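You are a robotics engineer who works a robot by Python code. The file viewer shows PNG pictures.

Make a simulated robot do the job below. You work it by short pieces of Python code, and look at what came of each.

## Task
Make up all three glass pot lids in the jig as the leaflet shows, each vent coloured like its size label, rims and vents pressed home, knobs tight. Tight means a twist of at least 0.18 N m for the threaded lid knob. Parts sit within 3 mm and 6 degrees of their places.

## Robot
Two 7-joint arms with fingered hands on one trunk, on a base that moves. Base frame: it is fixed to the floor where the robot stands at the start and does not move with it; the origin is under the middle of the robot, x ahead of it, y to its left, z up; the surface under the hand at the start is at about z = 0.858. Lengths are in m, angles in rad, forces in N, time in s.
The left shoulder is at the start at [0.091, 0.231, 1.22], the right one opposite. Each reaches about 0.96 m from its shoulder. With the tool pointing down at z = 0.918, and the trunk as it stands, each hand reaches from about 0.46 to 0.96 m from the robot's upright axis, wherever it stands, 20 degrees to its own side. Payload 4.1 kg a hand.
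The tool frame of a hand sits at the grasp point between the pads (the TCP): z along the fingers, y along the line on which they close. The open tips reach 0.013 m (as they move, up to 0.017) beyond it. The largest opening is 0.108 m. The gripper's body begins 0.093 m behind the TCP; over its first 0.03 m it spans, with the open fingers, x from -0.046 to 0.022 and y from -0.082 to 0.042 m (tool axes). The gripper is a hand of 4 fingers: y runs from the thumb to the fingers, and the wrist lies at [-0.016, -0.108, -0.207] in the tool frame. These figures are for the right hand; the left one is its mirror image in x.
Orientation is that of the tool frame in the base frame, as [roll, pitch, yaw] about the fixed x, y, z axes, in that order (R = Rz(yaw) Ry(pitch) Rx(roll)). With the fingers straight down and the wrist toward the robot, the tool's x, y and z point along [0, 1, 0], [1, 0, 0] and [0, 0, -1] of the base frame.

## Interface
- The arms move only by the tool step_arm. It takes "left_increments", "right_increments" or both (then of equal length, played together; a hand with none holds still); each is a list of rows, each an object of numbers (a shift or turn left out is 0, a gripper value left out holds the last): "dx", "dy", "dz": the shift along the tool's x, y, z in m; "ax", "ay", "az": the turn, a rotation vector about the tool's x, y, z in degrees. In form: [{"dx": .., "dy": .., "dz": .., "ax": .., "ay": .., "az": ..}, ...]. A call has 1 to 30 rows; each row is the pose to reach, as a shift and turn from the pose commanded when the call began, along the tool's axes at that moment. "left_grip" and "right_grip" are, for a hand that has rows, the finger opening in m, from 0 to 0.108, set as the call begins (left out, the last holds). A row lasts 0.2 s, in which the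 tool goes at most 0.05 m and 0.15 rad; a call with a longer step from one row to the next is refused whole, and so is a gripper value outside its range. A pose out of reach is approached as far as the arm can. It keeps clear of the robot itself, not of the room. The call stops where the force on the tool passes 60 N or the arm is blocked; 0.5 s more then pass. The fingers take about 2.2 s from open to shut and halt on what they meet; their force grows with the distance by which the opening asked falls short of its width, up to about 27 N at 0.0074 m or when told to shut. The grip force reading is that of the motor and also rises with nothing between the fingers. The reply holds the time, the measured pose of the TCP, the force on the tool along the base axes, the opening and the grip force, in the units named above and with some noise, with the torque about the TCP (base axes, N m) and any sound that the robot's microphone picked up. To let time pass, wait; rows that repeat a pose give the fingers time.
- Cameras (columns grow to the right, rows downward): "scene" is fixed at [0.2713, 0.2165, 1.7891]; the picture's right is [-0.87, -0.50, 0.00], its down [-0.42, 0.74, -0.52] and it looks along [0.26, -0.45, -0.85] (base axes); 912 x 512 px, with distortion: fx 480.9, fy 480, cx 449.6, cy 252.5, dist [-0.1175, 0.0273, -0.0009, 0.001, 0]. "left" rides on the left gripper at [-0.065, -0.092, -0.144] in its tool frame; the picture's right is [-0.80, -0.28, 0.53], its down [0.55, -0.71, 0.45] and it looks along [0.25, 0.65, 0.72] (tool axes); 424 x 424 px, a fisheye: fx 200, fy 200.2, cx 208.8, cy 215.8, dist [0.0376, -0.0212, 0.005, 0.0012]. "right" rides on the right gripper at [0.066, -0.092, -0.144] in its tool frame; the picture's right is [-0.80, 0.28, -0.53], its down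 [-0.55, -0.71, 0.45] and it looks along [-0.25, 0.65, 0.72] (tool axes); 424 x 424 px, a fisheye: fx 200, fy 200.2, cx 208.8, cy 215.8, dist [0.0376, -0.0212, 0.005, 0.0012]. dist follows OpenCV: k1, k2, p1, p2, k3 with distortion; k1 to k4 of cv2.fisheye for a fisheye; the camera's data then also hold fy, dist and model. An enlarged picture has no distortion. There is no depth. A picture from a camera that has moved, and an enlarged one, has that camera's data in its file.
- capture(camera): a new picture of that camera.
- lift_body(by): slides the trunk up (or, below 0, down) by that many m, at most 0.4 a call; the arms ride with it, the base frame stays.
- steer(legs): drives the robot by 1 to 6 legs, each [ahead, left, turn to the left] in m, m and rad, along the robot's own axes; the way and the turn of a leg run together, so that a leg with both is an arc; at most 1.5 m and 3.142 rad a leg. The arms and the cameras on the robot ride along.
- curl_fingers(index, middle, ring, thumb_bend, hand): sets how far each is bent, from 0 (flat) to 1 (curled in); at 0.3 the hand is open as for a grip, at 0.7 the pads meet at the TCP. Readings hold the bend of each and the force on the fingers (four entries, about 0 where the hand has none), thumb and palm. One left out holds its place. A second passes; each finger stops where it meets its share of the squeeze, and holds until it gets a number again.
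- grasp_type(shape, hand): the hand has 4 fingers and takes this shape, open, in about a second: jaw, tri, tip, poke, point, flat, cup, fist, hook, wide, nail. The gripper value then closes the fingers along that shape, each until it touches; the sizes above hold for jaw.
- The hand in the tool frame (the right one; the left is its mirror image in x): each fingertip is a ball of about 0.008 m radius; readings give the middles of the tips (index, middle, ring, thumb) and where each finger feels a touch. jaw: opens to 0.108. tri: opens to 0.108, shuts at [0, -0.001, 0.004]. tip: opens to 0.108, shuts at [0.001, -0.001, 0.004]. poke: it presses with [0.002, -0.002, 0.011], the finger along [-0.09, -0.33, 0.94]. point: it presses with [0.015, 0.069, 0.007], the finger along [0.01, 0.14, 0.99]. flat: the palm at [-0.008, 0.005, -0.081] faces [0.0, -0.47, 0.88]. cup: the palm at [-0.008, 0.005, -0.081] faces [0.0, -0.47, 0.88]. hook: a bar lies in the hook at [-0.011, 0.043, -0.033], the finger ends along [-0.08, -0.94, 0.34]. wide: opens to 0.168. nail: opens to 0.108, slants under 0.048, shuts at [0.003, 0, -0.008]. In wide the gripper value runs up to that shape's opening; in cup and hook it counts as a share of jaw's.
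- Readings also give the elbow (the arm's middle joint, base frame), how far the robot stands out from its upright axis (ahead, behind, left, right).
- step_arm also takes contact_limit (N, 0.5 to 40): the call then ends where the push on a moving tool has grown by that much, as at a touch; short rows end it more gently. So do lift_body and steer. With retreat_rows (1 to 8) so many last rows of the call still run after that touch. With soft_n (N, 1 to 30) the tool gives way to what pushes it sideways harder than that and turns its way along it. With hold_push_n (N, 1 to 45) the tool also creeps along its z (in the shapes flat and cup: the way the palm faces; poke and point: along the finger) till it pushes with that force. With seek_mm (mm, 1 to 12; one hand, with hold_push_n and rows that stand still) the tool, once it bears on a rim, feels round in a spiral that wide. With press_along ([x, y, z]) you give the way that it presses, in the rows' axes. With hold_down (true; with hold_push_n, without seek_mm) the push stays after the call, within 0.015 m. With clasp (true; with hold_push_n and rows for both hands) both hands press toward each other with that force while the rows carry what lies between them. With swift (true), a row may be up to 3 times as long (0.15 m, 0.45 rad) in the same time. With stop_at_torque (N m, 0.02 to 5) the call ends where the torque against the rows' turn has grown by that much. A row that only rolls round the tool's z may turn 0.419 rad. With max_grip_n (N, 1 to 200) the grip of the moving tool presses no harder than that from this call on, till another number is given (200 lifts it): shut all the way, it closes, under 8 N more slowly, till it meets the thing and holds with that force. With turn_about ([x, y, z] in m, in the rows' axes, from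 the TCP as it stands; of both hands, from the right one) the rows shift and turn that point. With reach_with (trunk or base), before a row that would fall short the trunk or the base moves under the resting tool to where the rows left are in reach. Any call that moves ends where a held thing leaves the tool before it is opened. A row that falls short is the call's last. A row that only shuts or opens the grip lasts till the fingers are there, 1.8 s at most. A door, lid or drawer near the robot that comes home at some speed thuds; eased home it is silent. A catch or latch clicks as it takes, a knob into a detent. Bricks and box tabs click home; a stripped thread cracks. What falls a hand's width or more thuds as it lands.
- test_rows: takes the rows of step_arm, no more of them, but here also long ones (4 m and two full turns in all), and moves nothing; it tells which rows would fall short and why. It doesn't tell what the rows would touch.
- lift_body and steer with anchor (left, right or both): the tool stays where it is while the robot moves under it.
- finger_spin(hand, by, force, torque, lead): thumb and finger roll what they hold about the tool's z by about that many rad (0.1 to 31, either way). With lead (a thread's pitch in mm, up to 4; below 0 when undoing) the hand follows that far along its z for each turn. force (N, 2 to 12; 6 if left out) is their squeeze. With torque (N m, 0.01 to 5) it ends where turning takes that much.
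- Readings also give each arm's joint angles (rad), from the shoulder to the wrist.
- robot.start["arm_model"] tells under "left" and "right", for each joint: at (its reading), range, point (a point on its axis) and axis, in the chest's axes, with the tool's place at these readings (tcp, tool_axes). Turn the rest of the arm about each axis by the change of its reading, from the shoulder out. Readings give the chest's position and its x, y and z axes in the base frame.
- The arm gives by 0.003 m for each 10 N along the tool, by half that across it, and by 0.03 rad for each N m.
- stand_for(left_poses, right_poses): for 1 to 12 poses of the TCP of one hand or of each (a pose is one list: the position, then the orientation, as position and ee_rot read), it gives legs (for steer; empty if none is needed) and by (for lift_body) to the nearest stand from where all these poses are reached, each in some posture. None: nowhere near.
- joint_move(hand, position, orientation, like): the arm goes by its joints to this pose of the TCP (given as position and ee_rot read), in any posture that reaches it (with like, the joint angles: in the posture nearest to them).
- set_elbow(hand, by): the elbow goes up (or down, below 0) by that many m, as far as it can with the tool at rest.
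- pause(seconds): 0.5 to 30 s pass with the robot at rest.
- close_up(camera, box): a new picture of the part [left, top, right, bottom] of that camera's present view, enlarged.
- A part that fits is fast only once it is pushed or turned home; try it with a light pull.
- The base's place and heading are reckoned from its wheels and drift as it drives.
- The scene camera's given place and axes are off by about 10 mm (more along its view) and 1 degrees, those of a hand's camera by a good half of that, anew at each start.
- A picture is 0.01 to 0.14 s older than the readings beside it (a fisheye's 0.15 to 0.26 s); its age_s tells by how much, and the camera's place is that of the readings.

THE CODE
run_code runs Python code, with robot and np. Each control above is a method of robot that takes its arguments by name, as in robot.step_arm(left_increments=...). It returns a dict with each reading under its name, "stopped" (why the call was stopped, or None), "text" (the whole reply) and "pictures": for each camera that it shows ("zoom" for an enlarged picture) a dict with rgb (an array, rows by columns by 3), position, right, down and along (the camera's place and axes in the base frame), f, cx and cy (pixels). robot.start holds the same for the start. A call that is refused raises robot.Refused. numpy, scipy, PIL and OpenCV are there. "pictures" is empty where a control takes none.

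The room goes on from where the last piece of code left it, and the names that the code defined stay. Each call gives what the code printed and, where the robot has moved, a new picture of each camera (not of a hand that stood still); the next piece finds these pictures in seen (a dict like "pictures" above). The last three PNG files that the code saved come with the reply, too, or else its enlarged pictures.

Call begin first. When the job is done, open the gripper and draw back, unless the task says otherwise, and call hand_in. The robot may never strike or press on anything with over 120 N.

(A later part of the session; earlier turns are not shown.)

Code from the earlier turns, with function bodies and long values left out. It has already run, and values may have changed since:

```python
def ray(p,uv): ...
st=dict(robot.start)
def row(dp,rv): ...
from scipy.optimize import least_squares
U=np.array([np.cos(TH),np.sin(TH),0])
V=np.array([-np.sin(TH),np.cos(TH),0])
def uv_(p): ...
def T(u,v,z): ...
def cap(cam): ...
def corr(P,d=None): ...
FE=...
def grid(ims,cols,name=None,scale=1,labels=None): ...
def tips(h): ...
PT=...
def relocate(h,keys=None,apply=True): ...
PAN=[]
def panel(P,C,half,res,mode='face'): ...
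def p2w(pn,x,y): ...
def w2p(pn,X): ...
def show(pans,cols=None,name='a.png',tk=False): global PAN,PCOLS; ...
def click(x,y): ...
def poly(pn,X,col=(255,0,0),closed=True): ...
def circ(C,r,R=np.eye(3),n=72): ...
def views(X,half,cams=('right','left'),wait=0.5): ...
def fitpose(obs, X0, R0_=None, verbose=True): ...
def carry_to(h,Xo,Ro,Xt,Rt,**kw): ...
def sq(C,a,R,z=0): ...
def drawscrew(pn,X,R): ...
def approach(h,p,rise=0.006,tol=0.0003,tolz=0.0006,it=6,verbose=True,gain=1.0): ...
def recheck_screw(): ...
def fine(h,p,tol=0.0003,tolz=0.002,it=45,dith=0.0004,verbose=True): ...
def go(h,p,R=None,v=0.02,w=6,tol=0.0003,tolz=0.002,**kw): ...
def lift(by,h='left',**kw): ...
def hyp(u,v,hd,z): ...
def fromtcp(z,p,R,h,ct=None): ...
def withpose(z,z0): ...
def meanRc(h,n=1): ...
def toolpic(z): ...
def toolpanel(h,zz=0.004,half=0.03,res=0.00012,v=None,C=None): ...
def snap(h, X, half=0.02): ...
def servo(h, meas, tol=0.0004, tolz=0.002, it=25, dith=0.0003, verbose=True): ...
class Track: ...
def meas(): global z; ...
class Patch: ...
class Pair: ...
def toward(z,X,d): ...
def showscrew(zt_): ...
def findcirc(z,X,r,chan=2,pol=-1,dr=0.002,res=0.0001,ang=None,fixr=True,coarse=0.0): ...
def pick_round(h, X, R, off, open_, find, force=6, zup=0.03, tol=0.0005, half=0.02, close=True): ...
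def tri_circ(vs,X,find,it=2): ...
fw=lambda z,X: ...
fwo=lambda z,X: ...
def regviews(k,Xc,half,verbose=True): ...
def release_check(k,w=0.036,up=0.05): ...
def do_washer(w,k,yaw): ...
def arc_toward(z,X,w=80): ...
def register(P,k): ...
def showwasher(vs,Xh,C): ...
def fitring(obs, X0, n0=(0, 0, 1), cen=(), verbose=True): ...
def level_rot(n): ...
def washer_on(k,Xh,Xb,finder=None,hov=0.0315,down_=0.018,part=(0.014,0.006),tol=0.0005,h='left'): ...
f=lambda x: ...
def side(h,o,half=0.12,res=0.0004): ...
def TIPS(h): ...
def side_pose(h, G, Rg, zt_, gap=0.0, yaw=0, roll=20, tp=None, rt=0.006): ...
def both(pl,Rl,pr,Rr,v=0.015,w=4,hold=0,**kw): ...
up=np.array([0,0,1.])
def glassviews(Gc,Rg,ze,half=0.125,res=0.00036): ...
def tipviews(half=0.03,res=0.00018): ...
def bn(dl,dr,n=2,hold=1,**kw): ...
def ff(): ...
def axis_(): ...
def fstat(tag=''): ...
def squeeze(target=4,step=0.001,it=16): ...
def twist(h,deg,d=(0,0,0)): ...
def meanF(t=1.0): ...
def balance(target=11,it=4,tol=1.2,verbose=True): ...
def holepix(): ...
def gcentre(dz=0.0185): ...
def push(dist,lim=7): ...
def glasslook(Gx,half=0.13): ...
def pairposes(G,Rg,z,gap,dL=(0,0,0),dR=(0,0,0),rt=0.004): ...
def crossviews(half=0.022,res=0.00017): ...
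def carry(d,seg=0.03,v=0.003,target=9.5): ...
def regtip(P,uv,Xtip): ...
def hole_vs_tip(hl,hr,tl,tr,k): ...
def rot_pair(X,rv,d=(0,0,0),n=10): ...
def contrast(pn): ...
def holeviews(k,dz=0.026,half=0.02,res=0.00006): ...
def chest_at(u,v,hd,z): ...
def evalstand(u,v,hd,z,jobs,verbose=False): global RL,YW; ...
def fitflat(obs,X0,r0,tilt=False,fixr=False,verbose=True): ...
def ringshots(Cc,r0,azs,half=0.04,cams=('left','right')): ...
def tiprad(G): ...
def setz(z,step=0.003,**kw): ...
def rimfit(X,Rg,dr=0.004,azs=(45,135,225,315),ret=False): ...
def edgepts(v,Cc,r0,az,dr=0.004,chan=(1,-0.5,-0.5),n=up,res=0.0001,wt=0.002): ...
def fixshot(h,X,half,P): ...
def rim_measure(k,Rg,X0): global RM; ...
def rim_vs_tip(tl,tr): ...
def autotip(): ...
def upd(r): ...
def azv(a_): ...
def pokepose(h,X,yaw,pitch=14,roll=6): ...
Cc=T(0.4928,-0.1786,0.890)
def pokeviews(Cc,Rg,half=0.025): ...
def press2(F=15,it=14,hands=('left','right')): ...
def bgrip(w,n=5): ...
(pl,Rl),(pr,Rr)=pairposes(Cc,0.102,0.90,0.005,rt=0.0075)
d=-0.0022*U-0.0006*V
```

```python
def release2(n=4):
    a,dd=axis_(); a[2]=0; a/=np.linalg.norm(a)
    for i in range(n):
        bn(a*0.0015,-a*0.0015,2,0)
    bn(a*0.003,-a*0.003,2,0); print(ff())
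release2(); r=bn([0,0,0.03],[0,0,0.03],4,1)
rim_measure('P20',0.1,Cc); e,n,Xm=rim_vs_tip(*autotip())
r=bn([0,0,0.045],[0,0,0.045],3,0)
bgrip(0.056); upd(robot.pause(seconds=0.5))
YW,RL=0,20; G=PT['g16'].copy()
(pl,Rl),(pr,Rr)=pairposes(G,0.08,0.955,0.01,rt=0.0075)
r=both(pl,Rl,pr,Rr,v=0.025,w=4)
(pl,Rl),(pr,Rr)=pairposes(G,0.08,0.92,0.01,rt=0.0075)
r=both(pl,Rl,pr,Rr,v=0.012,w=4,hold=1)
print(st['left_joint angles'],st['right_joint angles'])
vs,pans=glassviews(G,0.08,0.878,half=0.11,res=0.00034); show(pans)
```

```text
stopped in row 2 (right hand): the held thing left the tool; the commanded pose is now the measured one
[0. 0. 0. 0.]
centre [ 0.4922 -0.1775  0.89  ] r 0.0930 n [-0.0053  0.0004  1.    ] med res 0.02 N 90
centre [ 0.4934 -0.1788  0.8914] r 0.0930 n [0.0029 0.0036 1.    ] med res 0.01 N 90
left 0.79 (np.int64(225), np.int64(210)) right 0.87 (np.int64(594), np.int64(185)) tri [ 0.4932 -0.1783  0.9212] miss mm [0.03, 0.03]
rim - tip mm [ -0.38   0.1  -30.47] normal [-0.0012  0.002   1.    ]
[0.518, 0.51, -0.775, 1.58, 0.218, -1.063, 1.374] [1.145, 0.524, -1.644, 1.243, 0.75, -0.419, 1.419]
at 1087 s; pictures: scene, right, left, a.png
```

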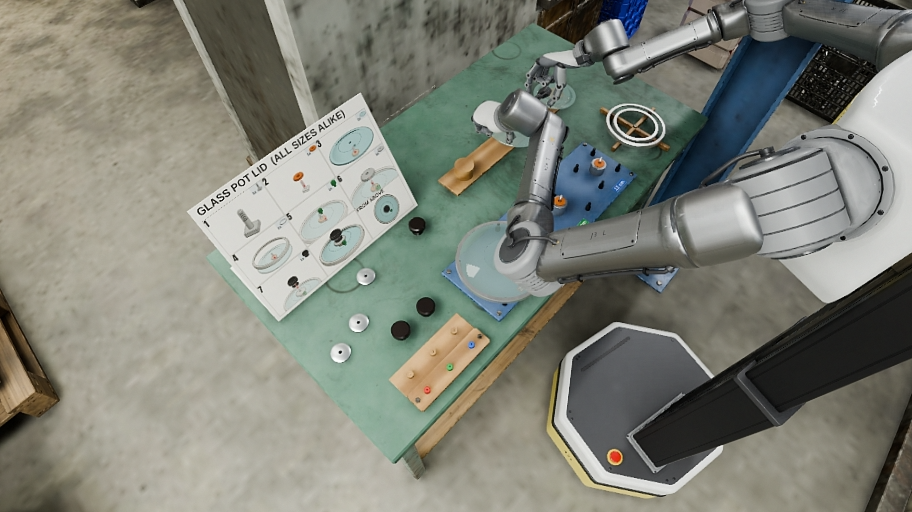

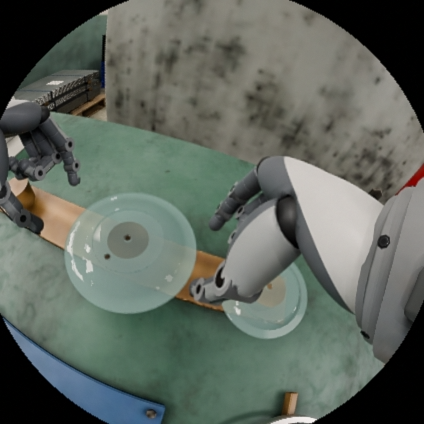

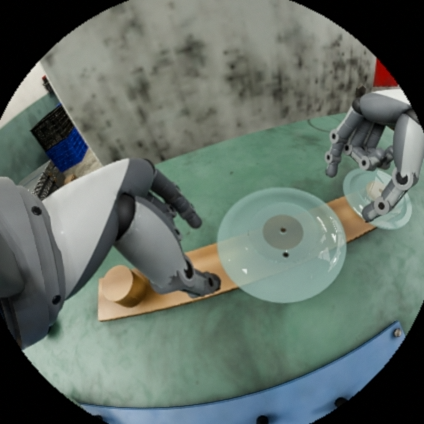

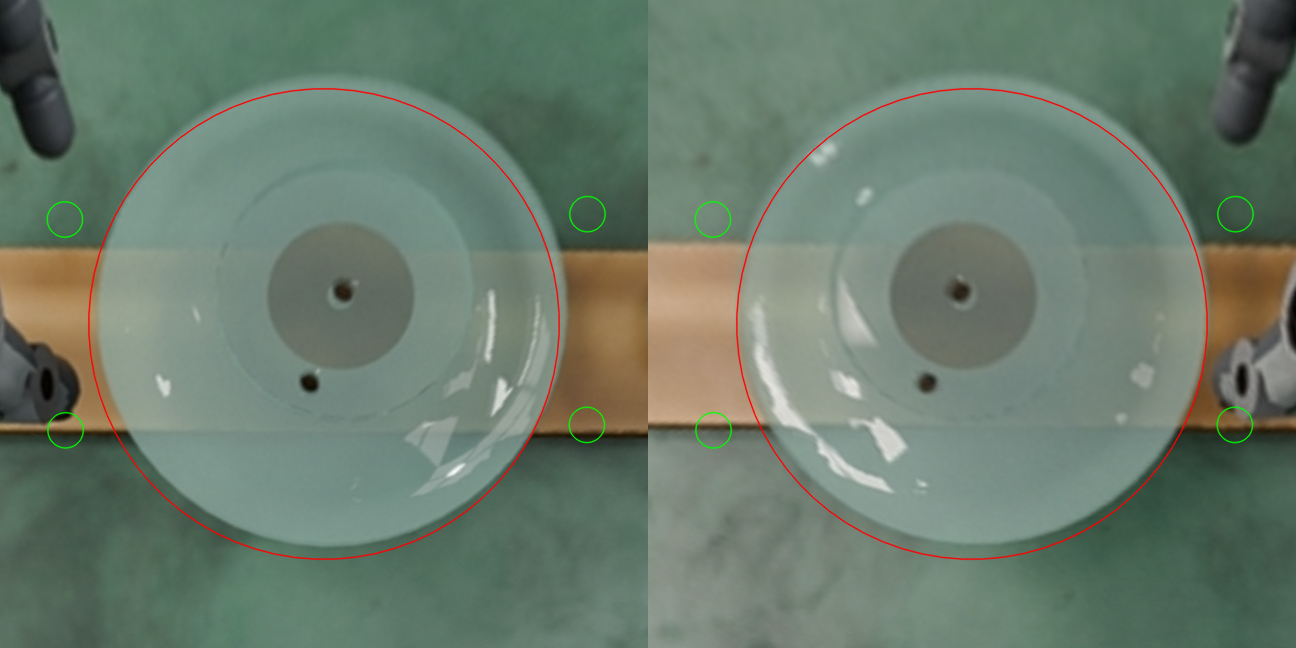

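```python
def glassfit(G,Rg,zb):
    # near-side bottom edge and far-side top edge, both cameras
    upd(robot.pause(seconds=0.5)); res={}; hp=[]
    for h in ('left','right'):
        P=cap(h); X0=np.r_[G[:2],zb]; e=uv_(P['position']-X0); ca=np.degrees(np.arctan2(e[1],e[0]))
        sh=[(fixshot(h,X0+Rg*azv(ca+a_),0.5*Rg,P),ca+a_) for a_ in (-25,25,130,180,230)]
        X=X0.copy()
        for d_ in (0.006,0.002):
            ob=[]
            for z,a_ in sh:
                near=abs(a_-ca)<60; dz=0 if near else 0.004
                for p,q_ in edgepts(z,X+dz*up,Rg,np.arange(a_-20,a_+21,4),d_,chan=(0,0,-1)): ob.append((corr(z)['position'],ray(corr(z),p)[0],dz))
            c=np.array([o[0] for o in ob]); d=np.array([o[1] for o in ob]); dz=np.array([o[2] for o in ob])
            f=lambda x:(np.linalg.norm((c+d*((x[2]+dz-c[:,2])/d[:,2])[:,None]-x)[:,:2],axis=1)-Rg)*1000
            s=least_squares(f,X,x_scale=1e-3,loss='cauchy',f_scale=0.3); X=s.x
        print(h,'edge bottom centre',uv_(X),'med',np.median(np.abs(s.fun)).round(2)); res[h]=X
        hp.append(panel(fixshot(h,X+0.014*up,0.03,P),X+0.014*up,0.03,0.0001))
    show(hp); return res
res=glassfit(G+0.004*U-0.001*V,0.08,0.876)
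```

```text
left edge bottom centre [ 0.733  -0.532   0.8734] med 0.09
right edge bottom centre [ 0.7327 -0.5294  0.8732] med 0.08
at 1087 s; pictures: scene, a.png
```

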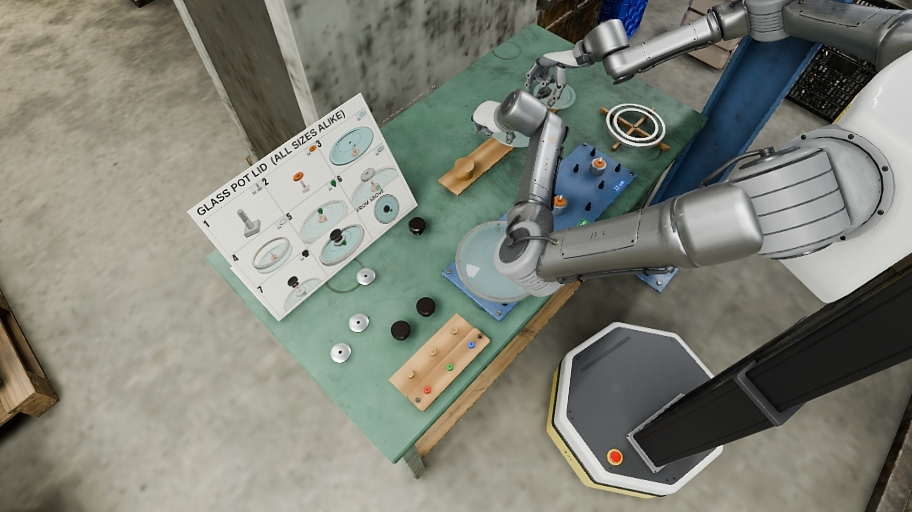

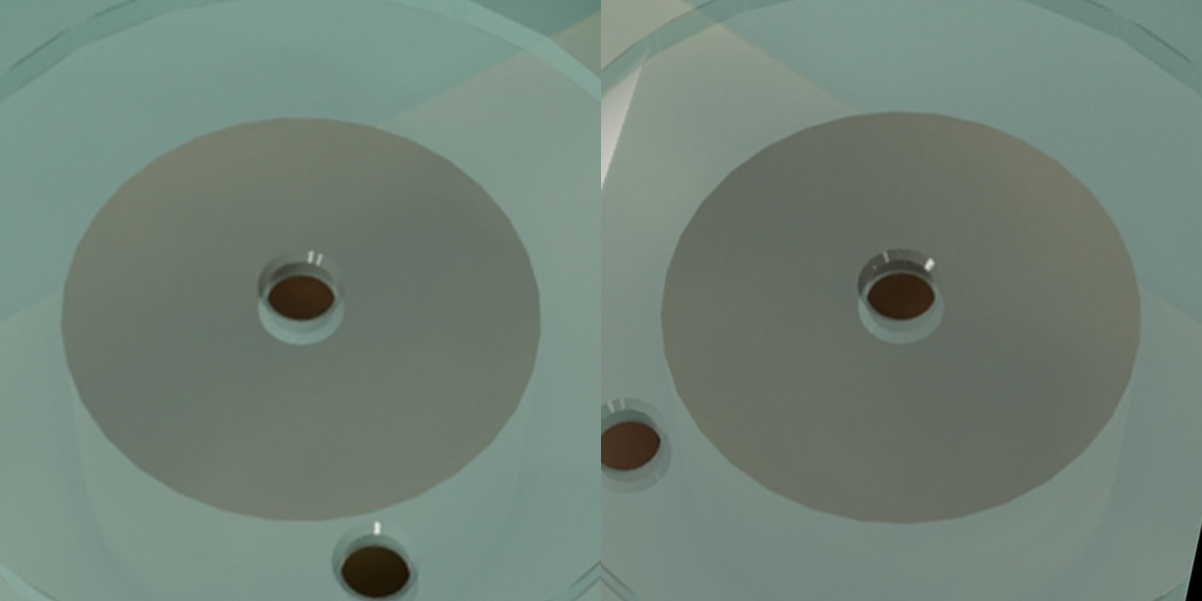

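```python
G=(res['left']+res['right'])/2; PT['g16']=G.copy()
YW,RL=3,18
(pl,Rl),(pr,Rr)=pairposes(G,0.08,0.895,0.006,rt=0.0075)
r=both(pl,Rl,pr,Rr,v=0.008,w=4,hold=1); tiprad(G)
(pl,Rl),(pr,Rr)=pairposes(G,0.08,0.878,0.006,rt=0.0075)
r=both(pl,Rl,pr,Rr,v=0.004,w=4,hold=1,contact_limit=2.5); tiprad(G)
X=T(0.745,-0.655,0.892); v=snap('left',X,0.05); show([panel(v,X,0.05,0.00015,'face')])
```

```text
tip radii [95.9 95.6 93.2 93. ] az [  70.  114.  -64. -109.] z [0.8945 0.8941 0.8962 0.8959]
tip radii [91.9 91.5 93.2 94.2] az [  70.  116.  -65. -110.] z [0.8794 0.8792 0.8782 0.8781]
at 1091 s; pictures: scene, right, left, a.png
```

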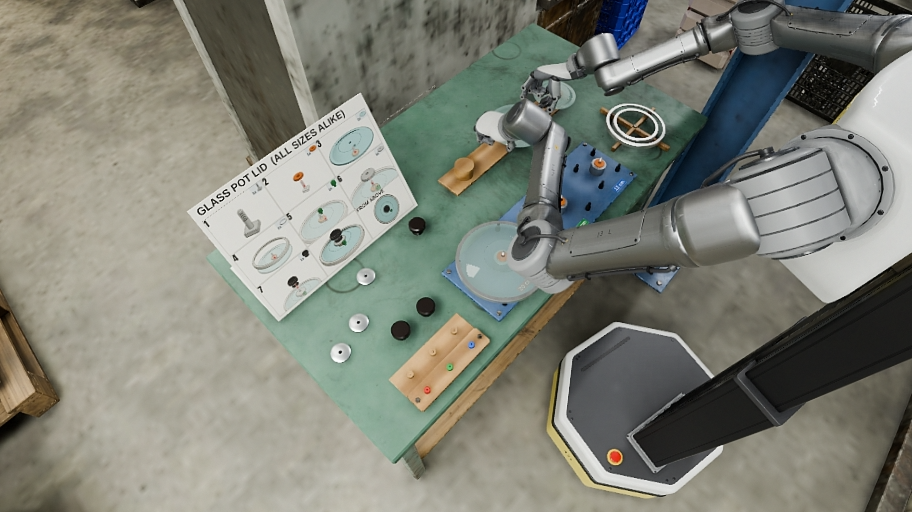

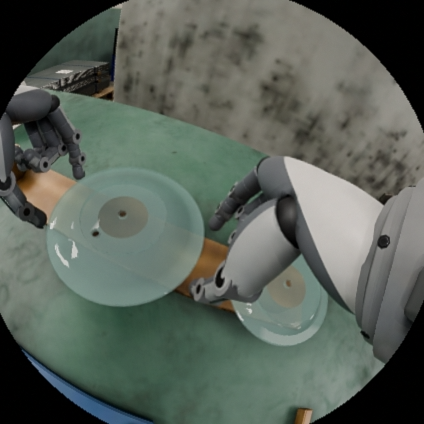

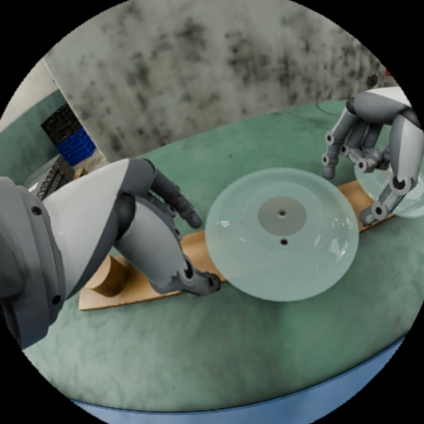

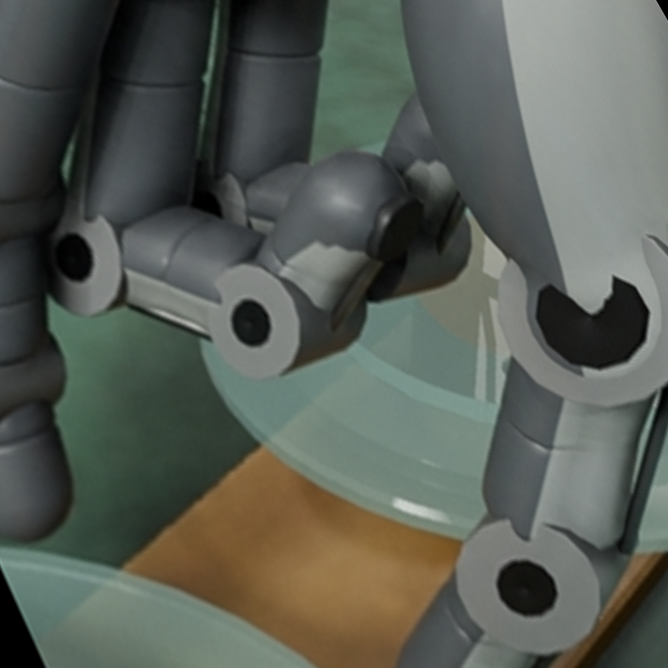

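```python
r=setz(0.868,step=0.002,contact_limit=2.0); tiprad(G); print(st['right_finger forces'],st['left_finger forces'])
if not r['stopped']:
    squeeze(2.2); balance(6.0,tol=0.8); tiprad(G); print(st['right_finger forces'],st['left_finger forces'])
ref=crossviews(); show(ref,4)
```

```text
stopped in row 7 (right hand): the force on the tool changed by as much as was asked; the commanded pose now lies on the row's line, as far along as the tool got
tip radii [92.2 91.2 94.7 93.3] az [  69.  115.  -64. -108.] z [0.8692 0.869  0.8683 0.8682]
[0.0, 0.0, 0.1, 0.0, 0.7, 0.0] [0.0, 0.0, 0.0, 0.0, 0.0, 0.1]
at 1094 s; pictures: scene, right, left, a.png
```

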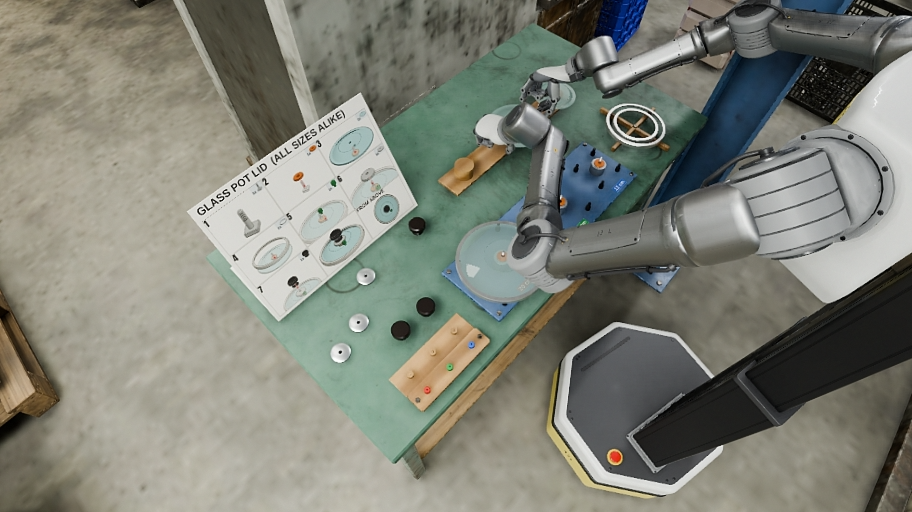

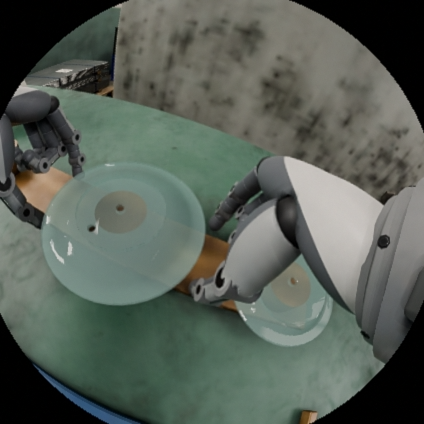

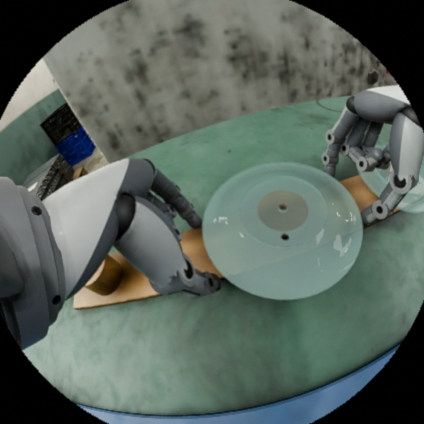

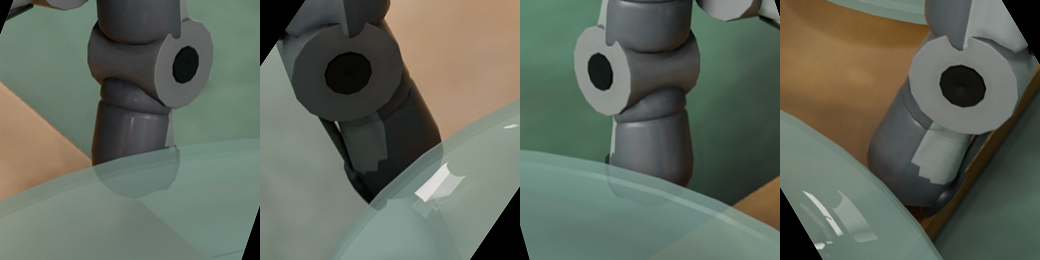

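```python
bn([0,0,0],[0,0,0.0008],1,0)
a,dd=axis_(); a[2]=0; a/=np.linalg.norm(a); bn(-a*0.002,a*0.004,2,1); tiprad(G)
squeeze(2.4); balance(7.0,tol=0.8); tiprad(G)
r=bn([0,0,0.008],[0,0,0.008],5,1); balance(7.0,tol=0.8); tiprad(G)
c1=crossviews(); upd(robot.pause(seconds=3)); c2=crossviews(); show(c1+c2,4)
```

```text
tip radii [89.6 87.3 90.7 90.8] az [  68.  115.  -64. -110.] z [0.8685 0.8683 0.8682 0.8681]
0 sep 162.9 ff [0.  0.1 0.1 0. ] FL [0.4 0.4 0.1] FR [-0.2 -0.2 -0. ] z [0.8693 0.8689 0.8696 0.8695]
1 sep 160.7 ff [0.  0.  0.1 0. ] FL [-0.2 -0.1 -0.3] FR [ 0.  -0.3  0.1] z [0.8698 0.8694 0.8695 0.8694]
2 sep 160.2 ff [0. 0. 0. 0.] FL [-0.1 -0.1 -0.2] FR [-0.3 -0.5 -0.4] z [0.8697 0.8693 0.8693 0.8692]
3 sep 158.0 ff [0. 0. 0. 0.] FL [0.1 0.3 0.1] FR [-0.2 -0.2  0.3] z [0.8707 0.8705 0.8689 0.8688]
4 sep 156.0 ff [0.  0.1 0.  0.1] FL [ 0.2 -0.4 -0.1] FR [-0.3 -0.2 -0.5] z [0.8678 0.8674 0.8692 0.8691]
5 sep 154.5 ff [0.  0.1 0.1 0.3] FL [0.3 0.3 0.5] FR [-0.  -0.9 -0.1] z [0.869  0.8686 0.8689 0.8689]
6 sep 152.7 ff [0.  1.1 0.  1.2] FL [-0.4  1.2  0.2] FR [-0.1 -1.5 -0.2] z [0.8685 0.8679 0.8691 0.8695]
7 sep 153.1 ff [0.1 1.6 0.  1.4] FL [-0.5  1.2  0.3] FR [-0.2 -1.5  0.1] z [0.8683 0.8678 0.8693 0.8691]
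8 sep 151.3 ff [2.1 3.8 2.1 3.5] FL [-0.2  4.6  0.2] FR [ 0.5 -4.5  0.1] z [0.8681 0.8682 0.8694 0.8698]
  axial 4.5 lateral 0.1 weight L -0.1 R -0.1 ff [1.3 2.4 1.9 1.9] z [0.8673 0.8681 0.8688 0.8691]
  axial 5.5 lateral -0.1 weight L -0.3 R 0.0 ff [1.8 3.1 1.8 3. ] z [0.8667 0.8675 0.8696 0.8695]
  axial 6.5 lateral 0.1 weight L 0.2 R 0.0 ff [2.  3.8 2.2 3.6] z [0.8667 0.8675 0.8678 0.8675]
tip radii [82.7 82.4 84.3 83.7] az [  69.  118.  -63. -111.] z [0.8667 0.8675 0.8678 0.8675]
  axial 5.6 lateral 0.1 weight L 0.9 R 0.9 ff [1.8 3.5 1.9 3.1] z [0.8742 0.8755 0.8777 0.8776]
  axial 7.1 lateral 0.0 weight L 0.9 R 1.4 ff [2.2 4.2 2.4 4.1] z [0.8739 0.8752 0.878  0.8779]
tip radii [83.9 82.1 83.3 81.5] az [  68.  118.  -62. -112.] z [0.8739 0.8752 0.878  0.8779]
at 1114 s; pictures: scene, right, left, a.png
```

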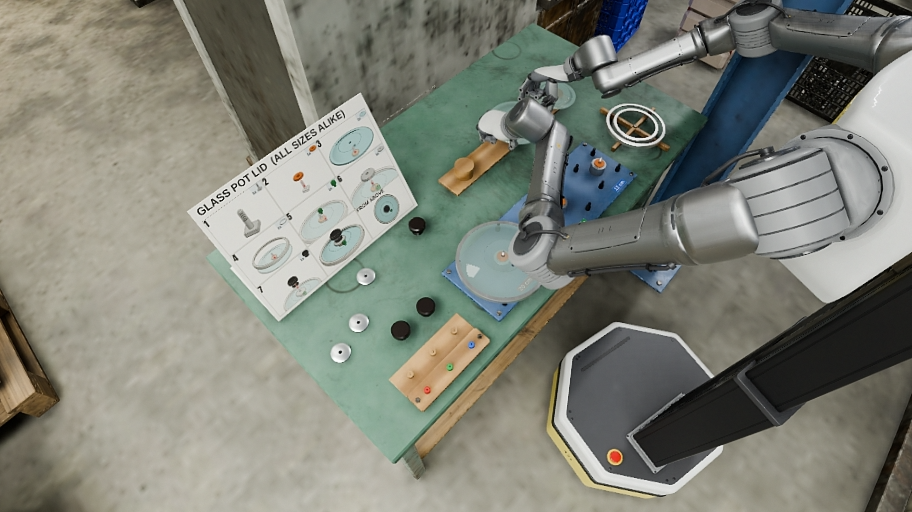

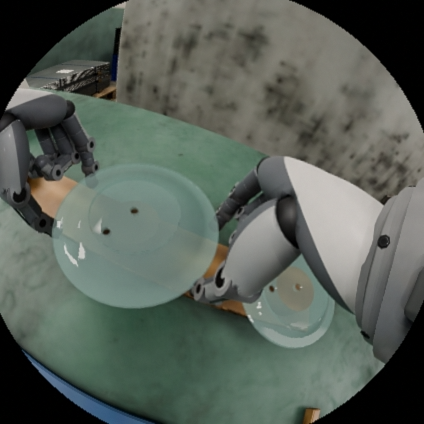

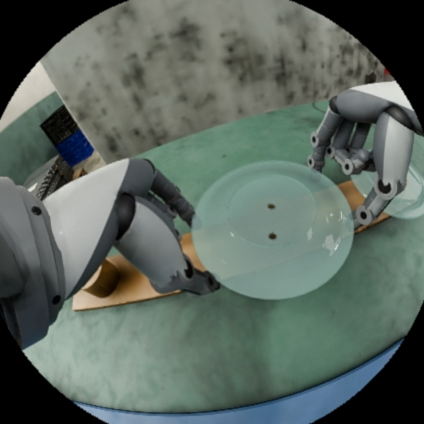

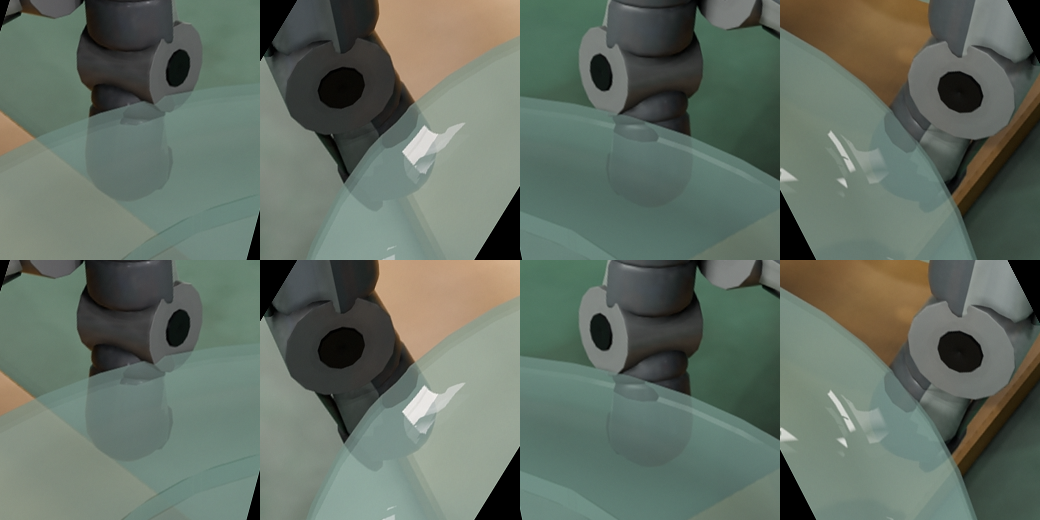

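```python
carry([0,0,0.055],seg=0.06,v=0.004,target=6.5); setz(0.931)
k='P16'; C=FE[k]
dd=C-gcentre(); dd[2]=0
carry(dd,seg=0.06,v=0.004,target=6.5); setz(0.93); tiprad(C)
dd=C-gcentre(); dd[2]=-0.016; bn(dd,dd,5,1); tiprad(C); print(ff())
c2=crossviews(); grid([p['im'] for p in c1+c2],4,'b.png')
vs=holeviews(k,0.032,0.025,0.000075)
```

```text
0 [1.7 4.8 3.3 3.3] -> [2.  4.2 3.  3.4] [0.93   0.9309 0.9309 0.9308]
0 [2.3 4.  3.  3.3] -> [2.3 4.  2.8 3.5] [0.9316 0.9325 0.9304 0.9307]
1 [2.6 4.9 3.4 4.3] -> [2.7 4.5 3.2 3.7] [0.9315 0.9324 0.9312 0.9316]
2 [3.1 3.9 2.6 3.6] -> [3.4 4.5 3.2 3.7] [0.9321 0.9322 0.9323 0.9327]
3 [3.  3.7 3.1 2.6] -> [2.6 2.7 3.  2.8] [0.9314 0.9314 0.931  0.9314]
4 [2.6 3.6 3.6 2.9] -> [2.7 3.9 3.4 2.6] [0.9325 0.9339 0.9332 0.9342]
tip radii [79.5 80.  81.9 82.4] az [  68.  119.  -62. -113.] z [0.9295 0.9307 0.9277 0.9286]
tip radii [83.1 81.7 80.2 80.6] az [  67.  118.  -62. -114.] z [0.9119 0.9125 0.9121 0.9132]
[2.2 3.3 3.1 2.8]
at 1144 s; pictures: scene, right, left, b.png, a.png
```

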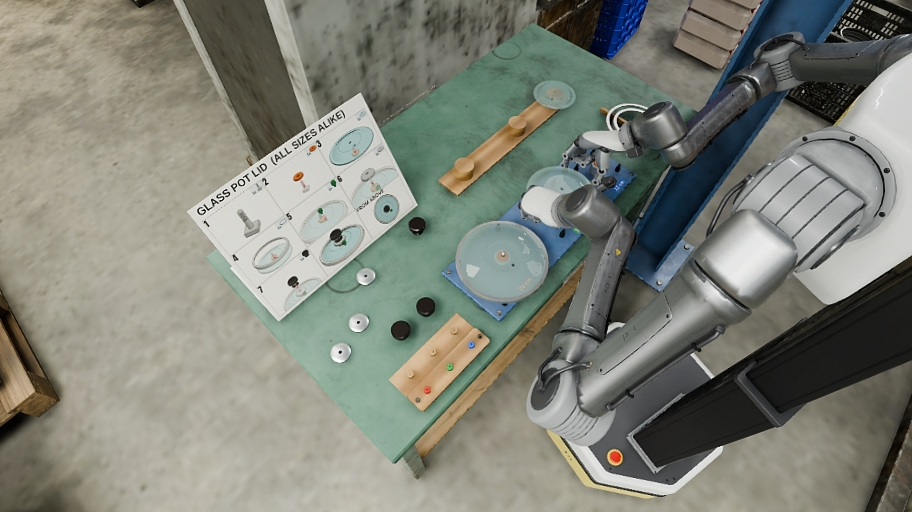

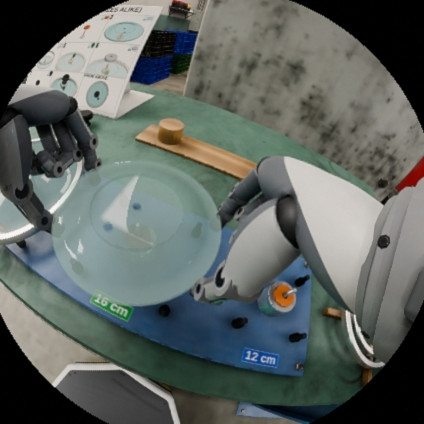

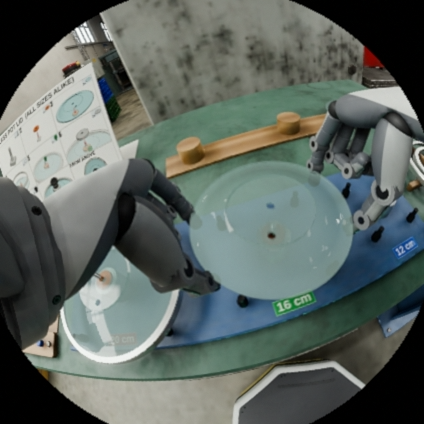

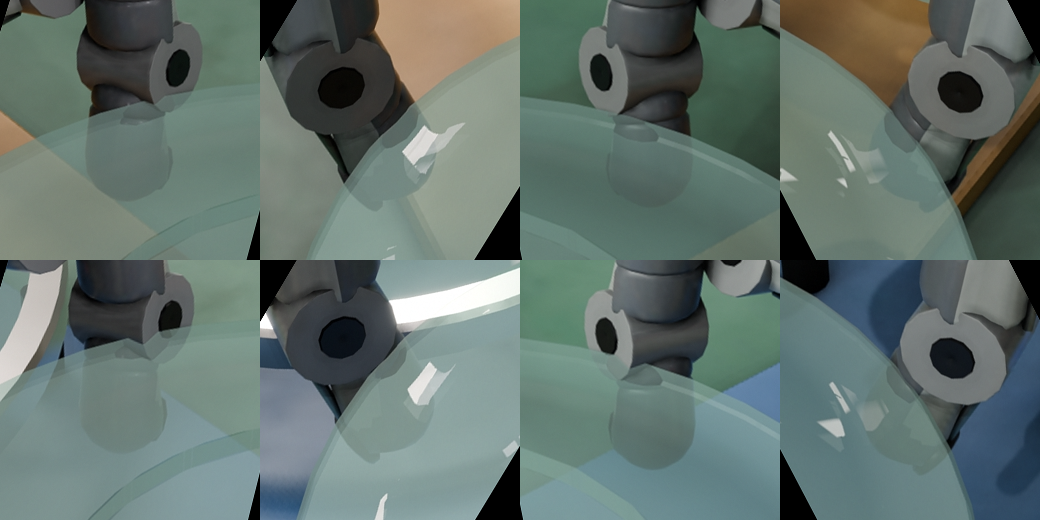

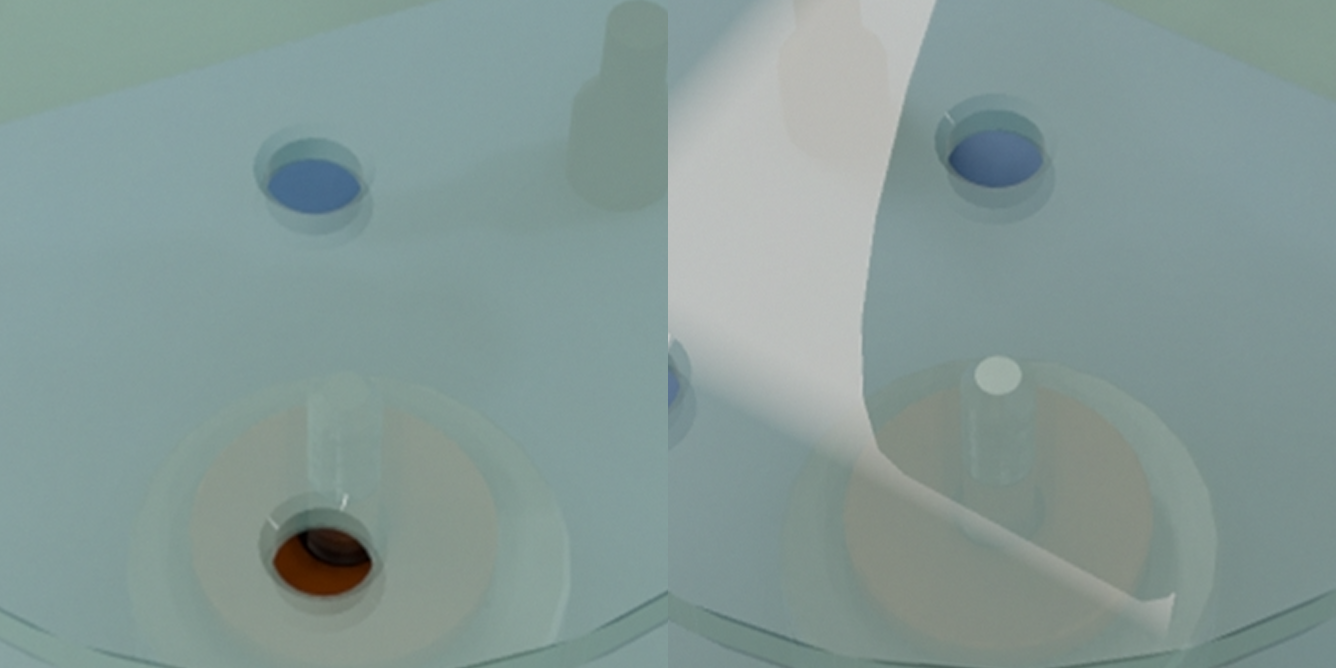

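```python
e=hole_vs_tip((314,173),(995,143),(346,390),(998,375),k)[0]
d=np.array([-e[0],-e[1],0.0065-e[2]]); r=bn(d,d,7,1,contact_limit=3); print(ff()); tiprad(C)
vs=holeviews(k)
```

```text
tri [ 0.4962 -0.3865  0.9397] miss mm [0.18, 0.18]
hole - tip [ 2.34  1.66 24.84]
[2.4 2.8 2.9 2.6]
tip radii [79.5 82.1 80.8 82.9] az [  69.  121.  -63. -114.] z [0.8928 0.8929 0.893  0.8932]
at 1147 s; pictures: scene, right, left, a.png
```

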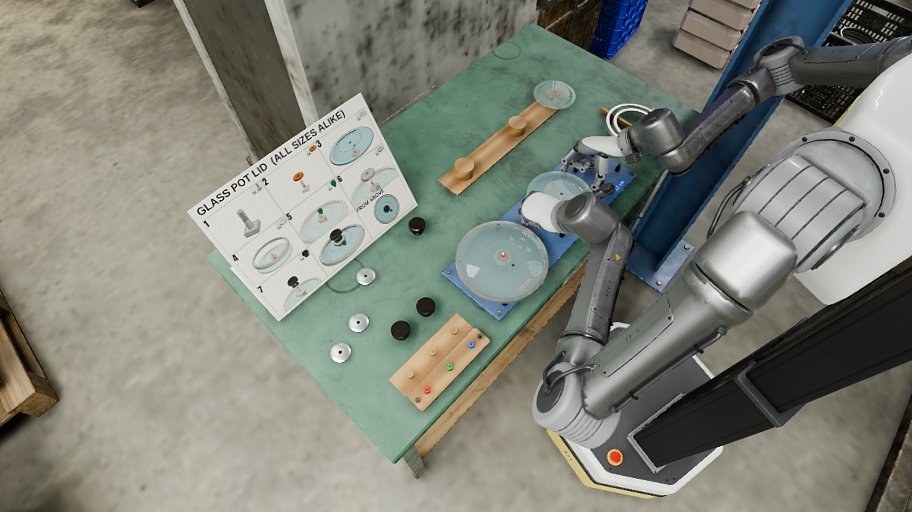

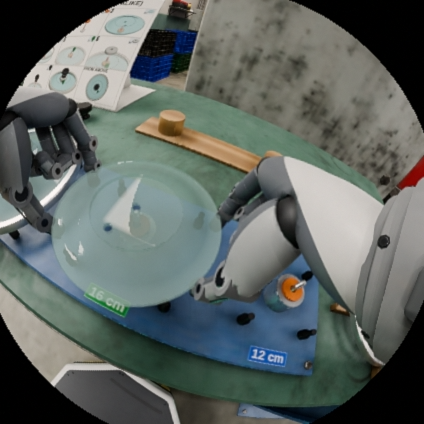

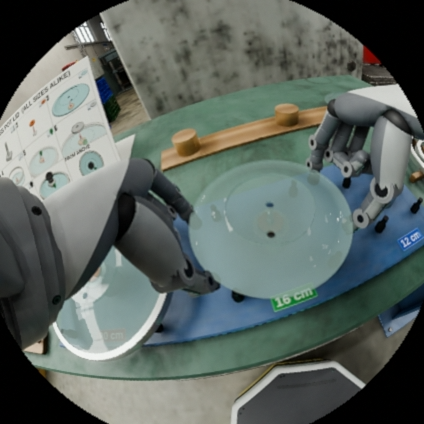

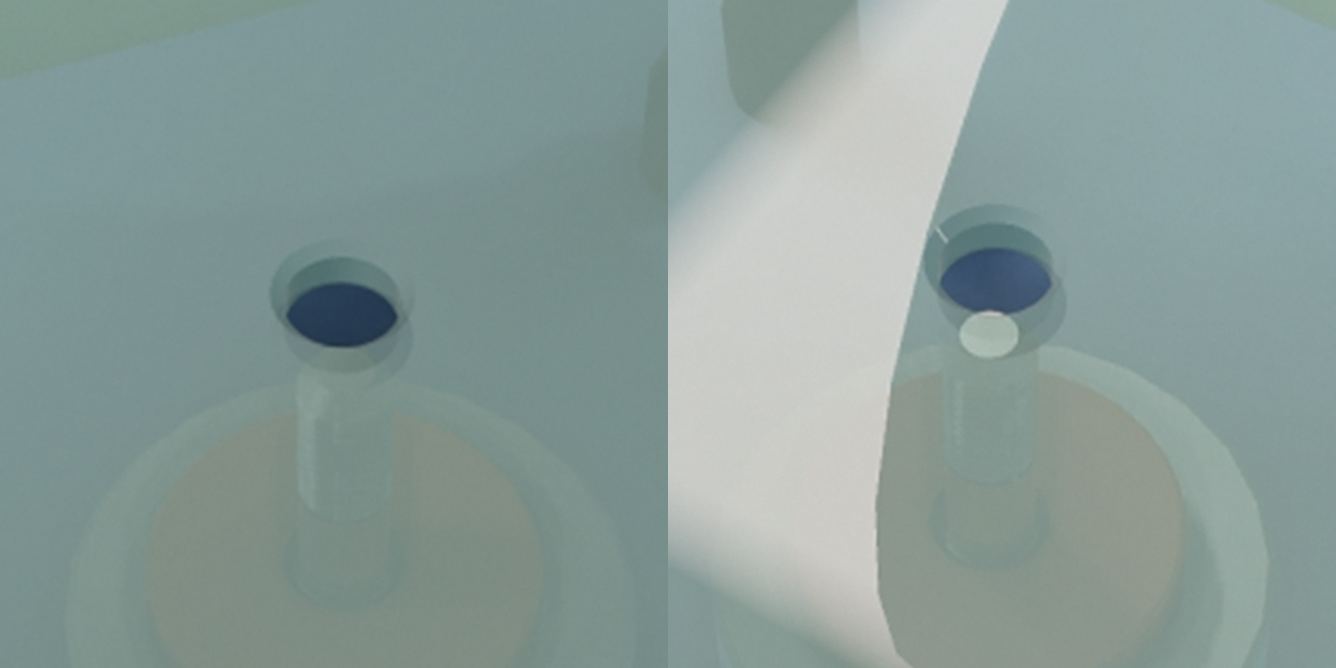

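```python
e=hole_vs_tip((342,297),(995,263),(344,370),(989,334),k)[0]
d=np.array([-e[0]*0.7,-e[1]*0.7,-0.011]); r=bn(d,d,7,1,contact_limit=3); balance(5.5,it=1); tiprad(C); print(st['right_finger forces'],st['left_finger forces'])
vs=holeviews(k,0.018,0.025,0.000075)
X=C+0.125*V+0.01*U+0.008*up; v=snap('right',X,0.05); grid([panel(v,X,0.05,0.00015)['im']],1,'b.png')
```

```text
tri [ 0.4945 -0.3882  0.9211] miss mm [0.04, 0.04]
hole - tip [ 0.6  -0.07  6.23]
  axial 5.2 lateral -0.4 weight L 1.2 R 0.9 ff [2.4 2.8 2.5 2.8] z [0.8821 0.8822 0.8834 0.8836]
tip radii [79.7 81.7 80.6 81.7] az [  70.  122.  -62. -113.] z [0.8821 0.8822 0.8834 0.8836]
[2.5, 0.0, 0.0, 0.0, 2.8, 0.0] [2.4, 0.0, 0.0, 0.0, 2.8, 0.0]
at 1151 s; pictures: scene, right, left, a.png, b.png
```

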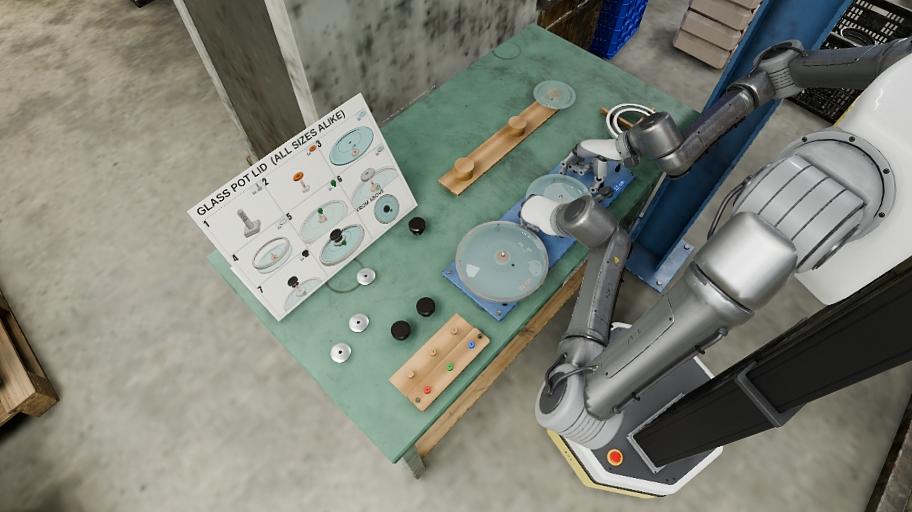

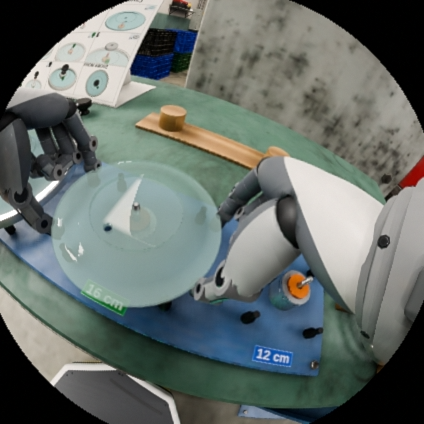

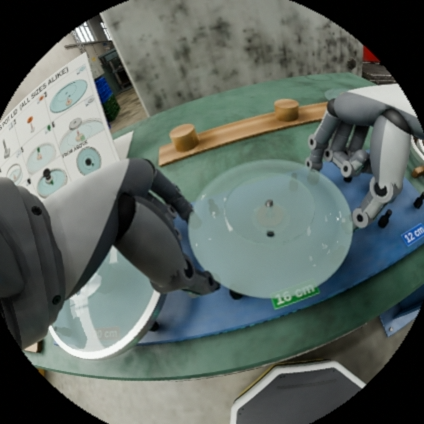

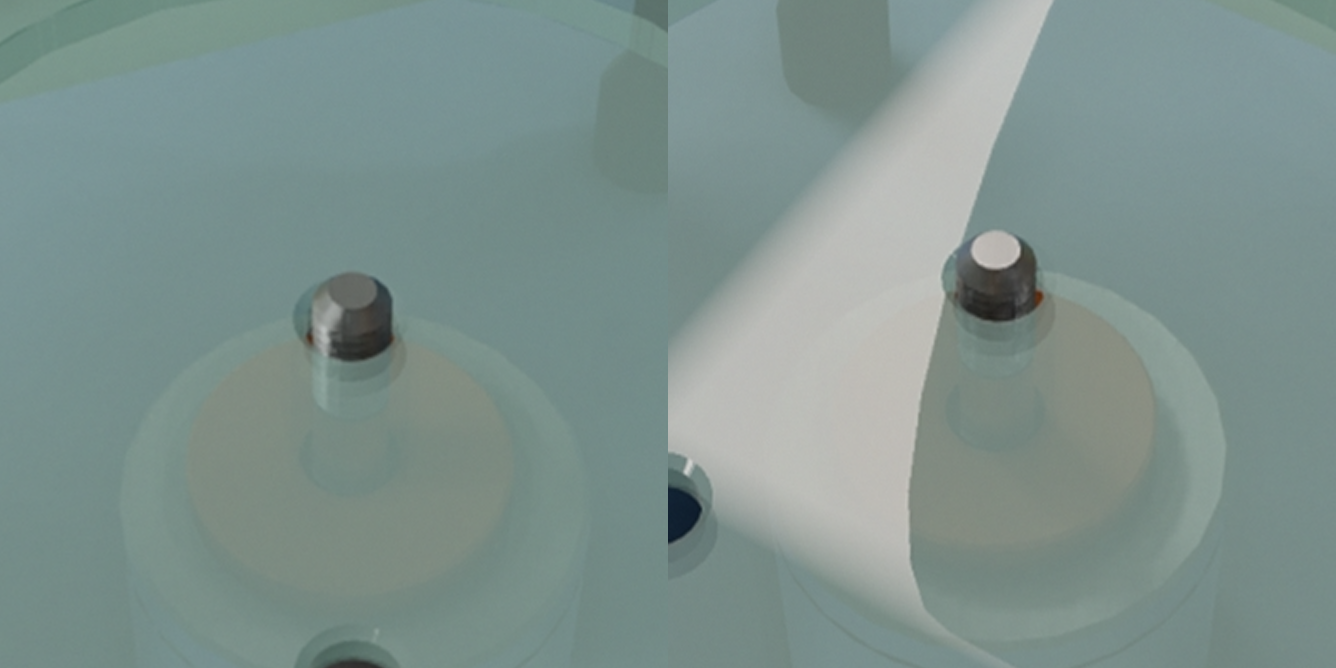

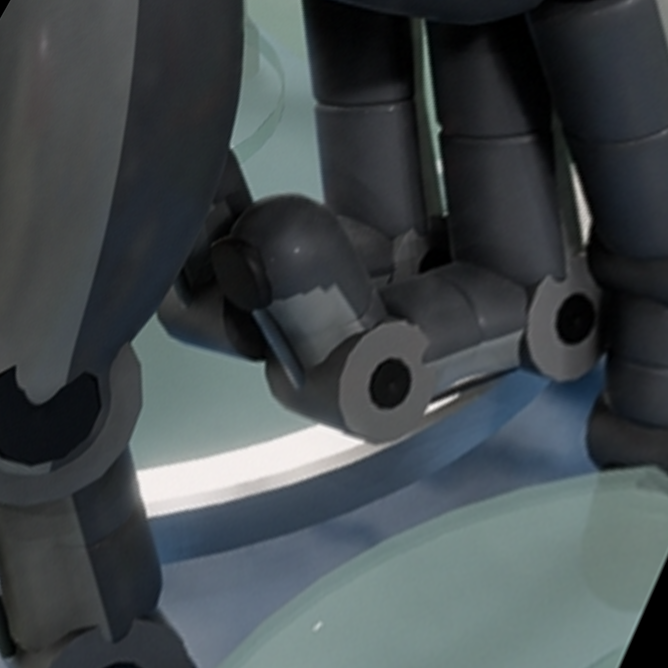

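```python
d=np.array([0,0,-0.0102]); r=bn(d,d,7,1,contact_limit=2.5); balance(5.5,it=1); tiprad(C); print(st['right_finger forces'],st['left_finger forces'])
vs=holeviews(k,0.012,0.025,0.000075); p1=list(PAN)
if st['left_finger forces'][1]<0.5 and st['left_finger forces'][2]<0.5 and tips('left')[0,2]<0.876:
    a,dd=axis_(); a[2]=0; a/=np.linalg.norm(a)
    for i in range(4):
        bn(a*0.0015+0.0002*up,-a*0.0015+0.0002*up,2,1); print(ff(),st['left_finger forces'])
    vs=holeviews(k,0.012,0.025,0.000075); tiprad(C)
    show(p1+list(PAN),2)
```

```text
axial 5.5 lateral 0.4 weight L 0.8 R 0.8 ff [2.7 2.8 3.3 2.4] z [0.8738 0.8744 0.8717 0.8719]
tip radii [80.4 82.1 79.7 81.9] az [  69.  122.  -63. -114.] z [0.8738 0.8744 0.8717 0.8719]
[3.3, 0.1, 0.1, 0.0, 2.4, 0.0] [2.7, 0.1, 0.0, 0.0, 2.8, 0.0]
[1.6 1.8 2.4 0.9] [1.6, 0.1, 0.0, 0.0, 1.8, 0.0]
[0.6 0.9 0.9 0.5] [0.6, 0.0, 0.0, 0.0, 0.9, 0.0]
[0.4 0.2 0.3 0. ] [0.4, 0.0, 0.0, 0.1, 0.2, 0.0]
[0.  0.  0.1 0.1] [0.0, 0.1, 0.1, 0.0, 0.0, 0.0]
tip radii [83.9 86.4 83.9 87. ] az [  71.  120.  -64. -114.] z [0.8728 0.8743 0.8745 0.8743]
at 1160 s; pictures: scene, right, left, a.png
```

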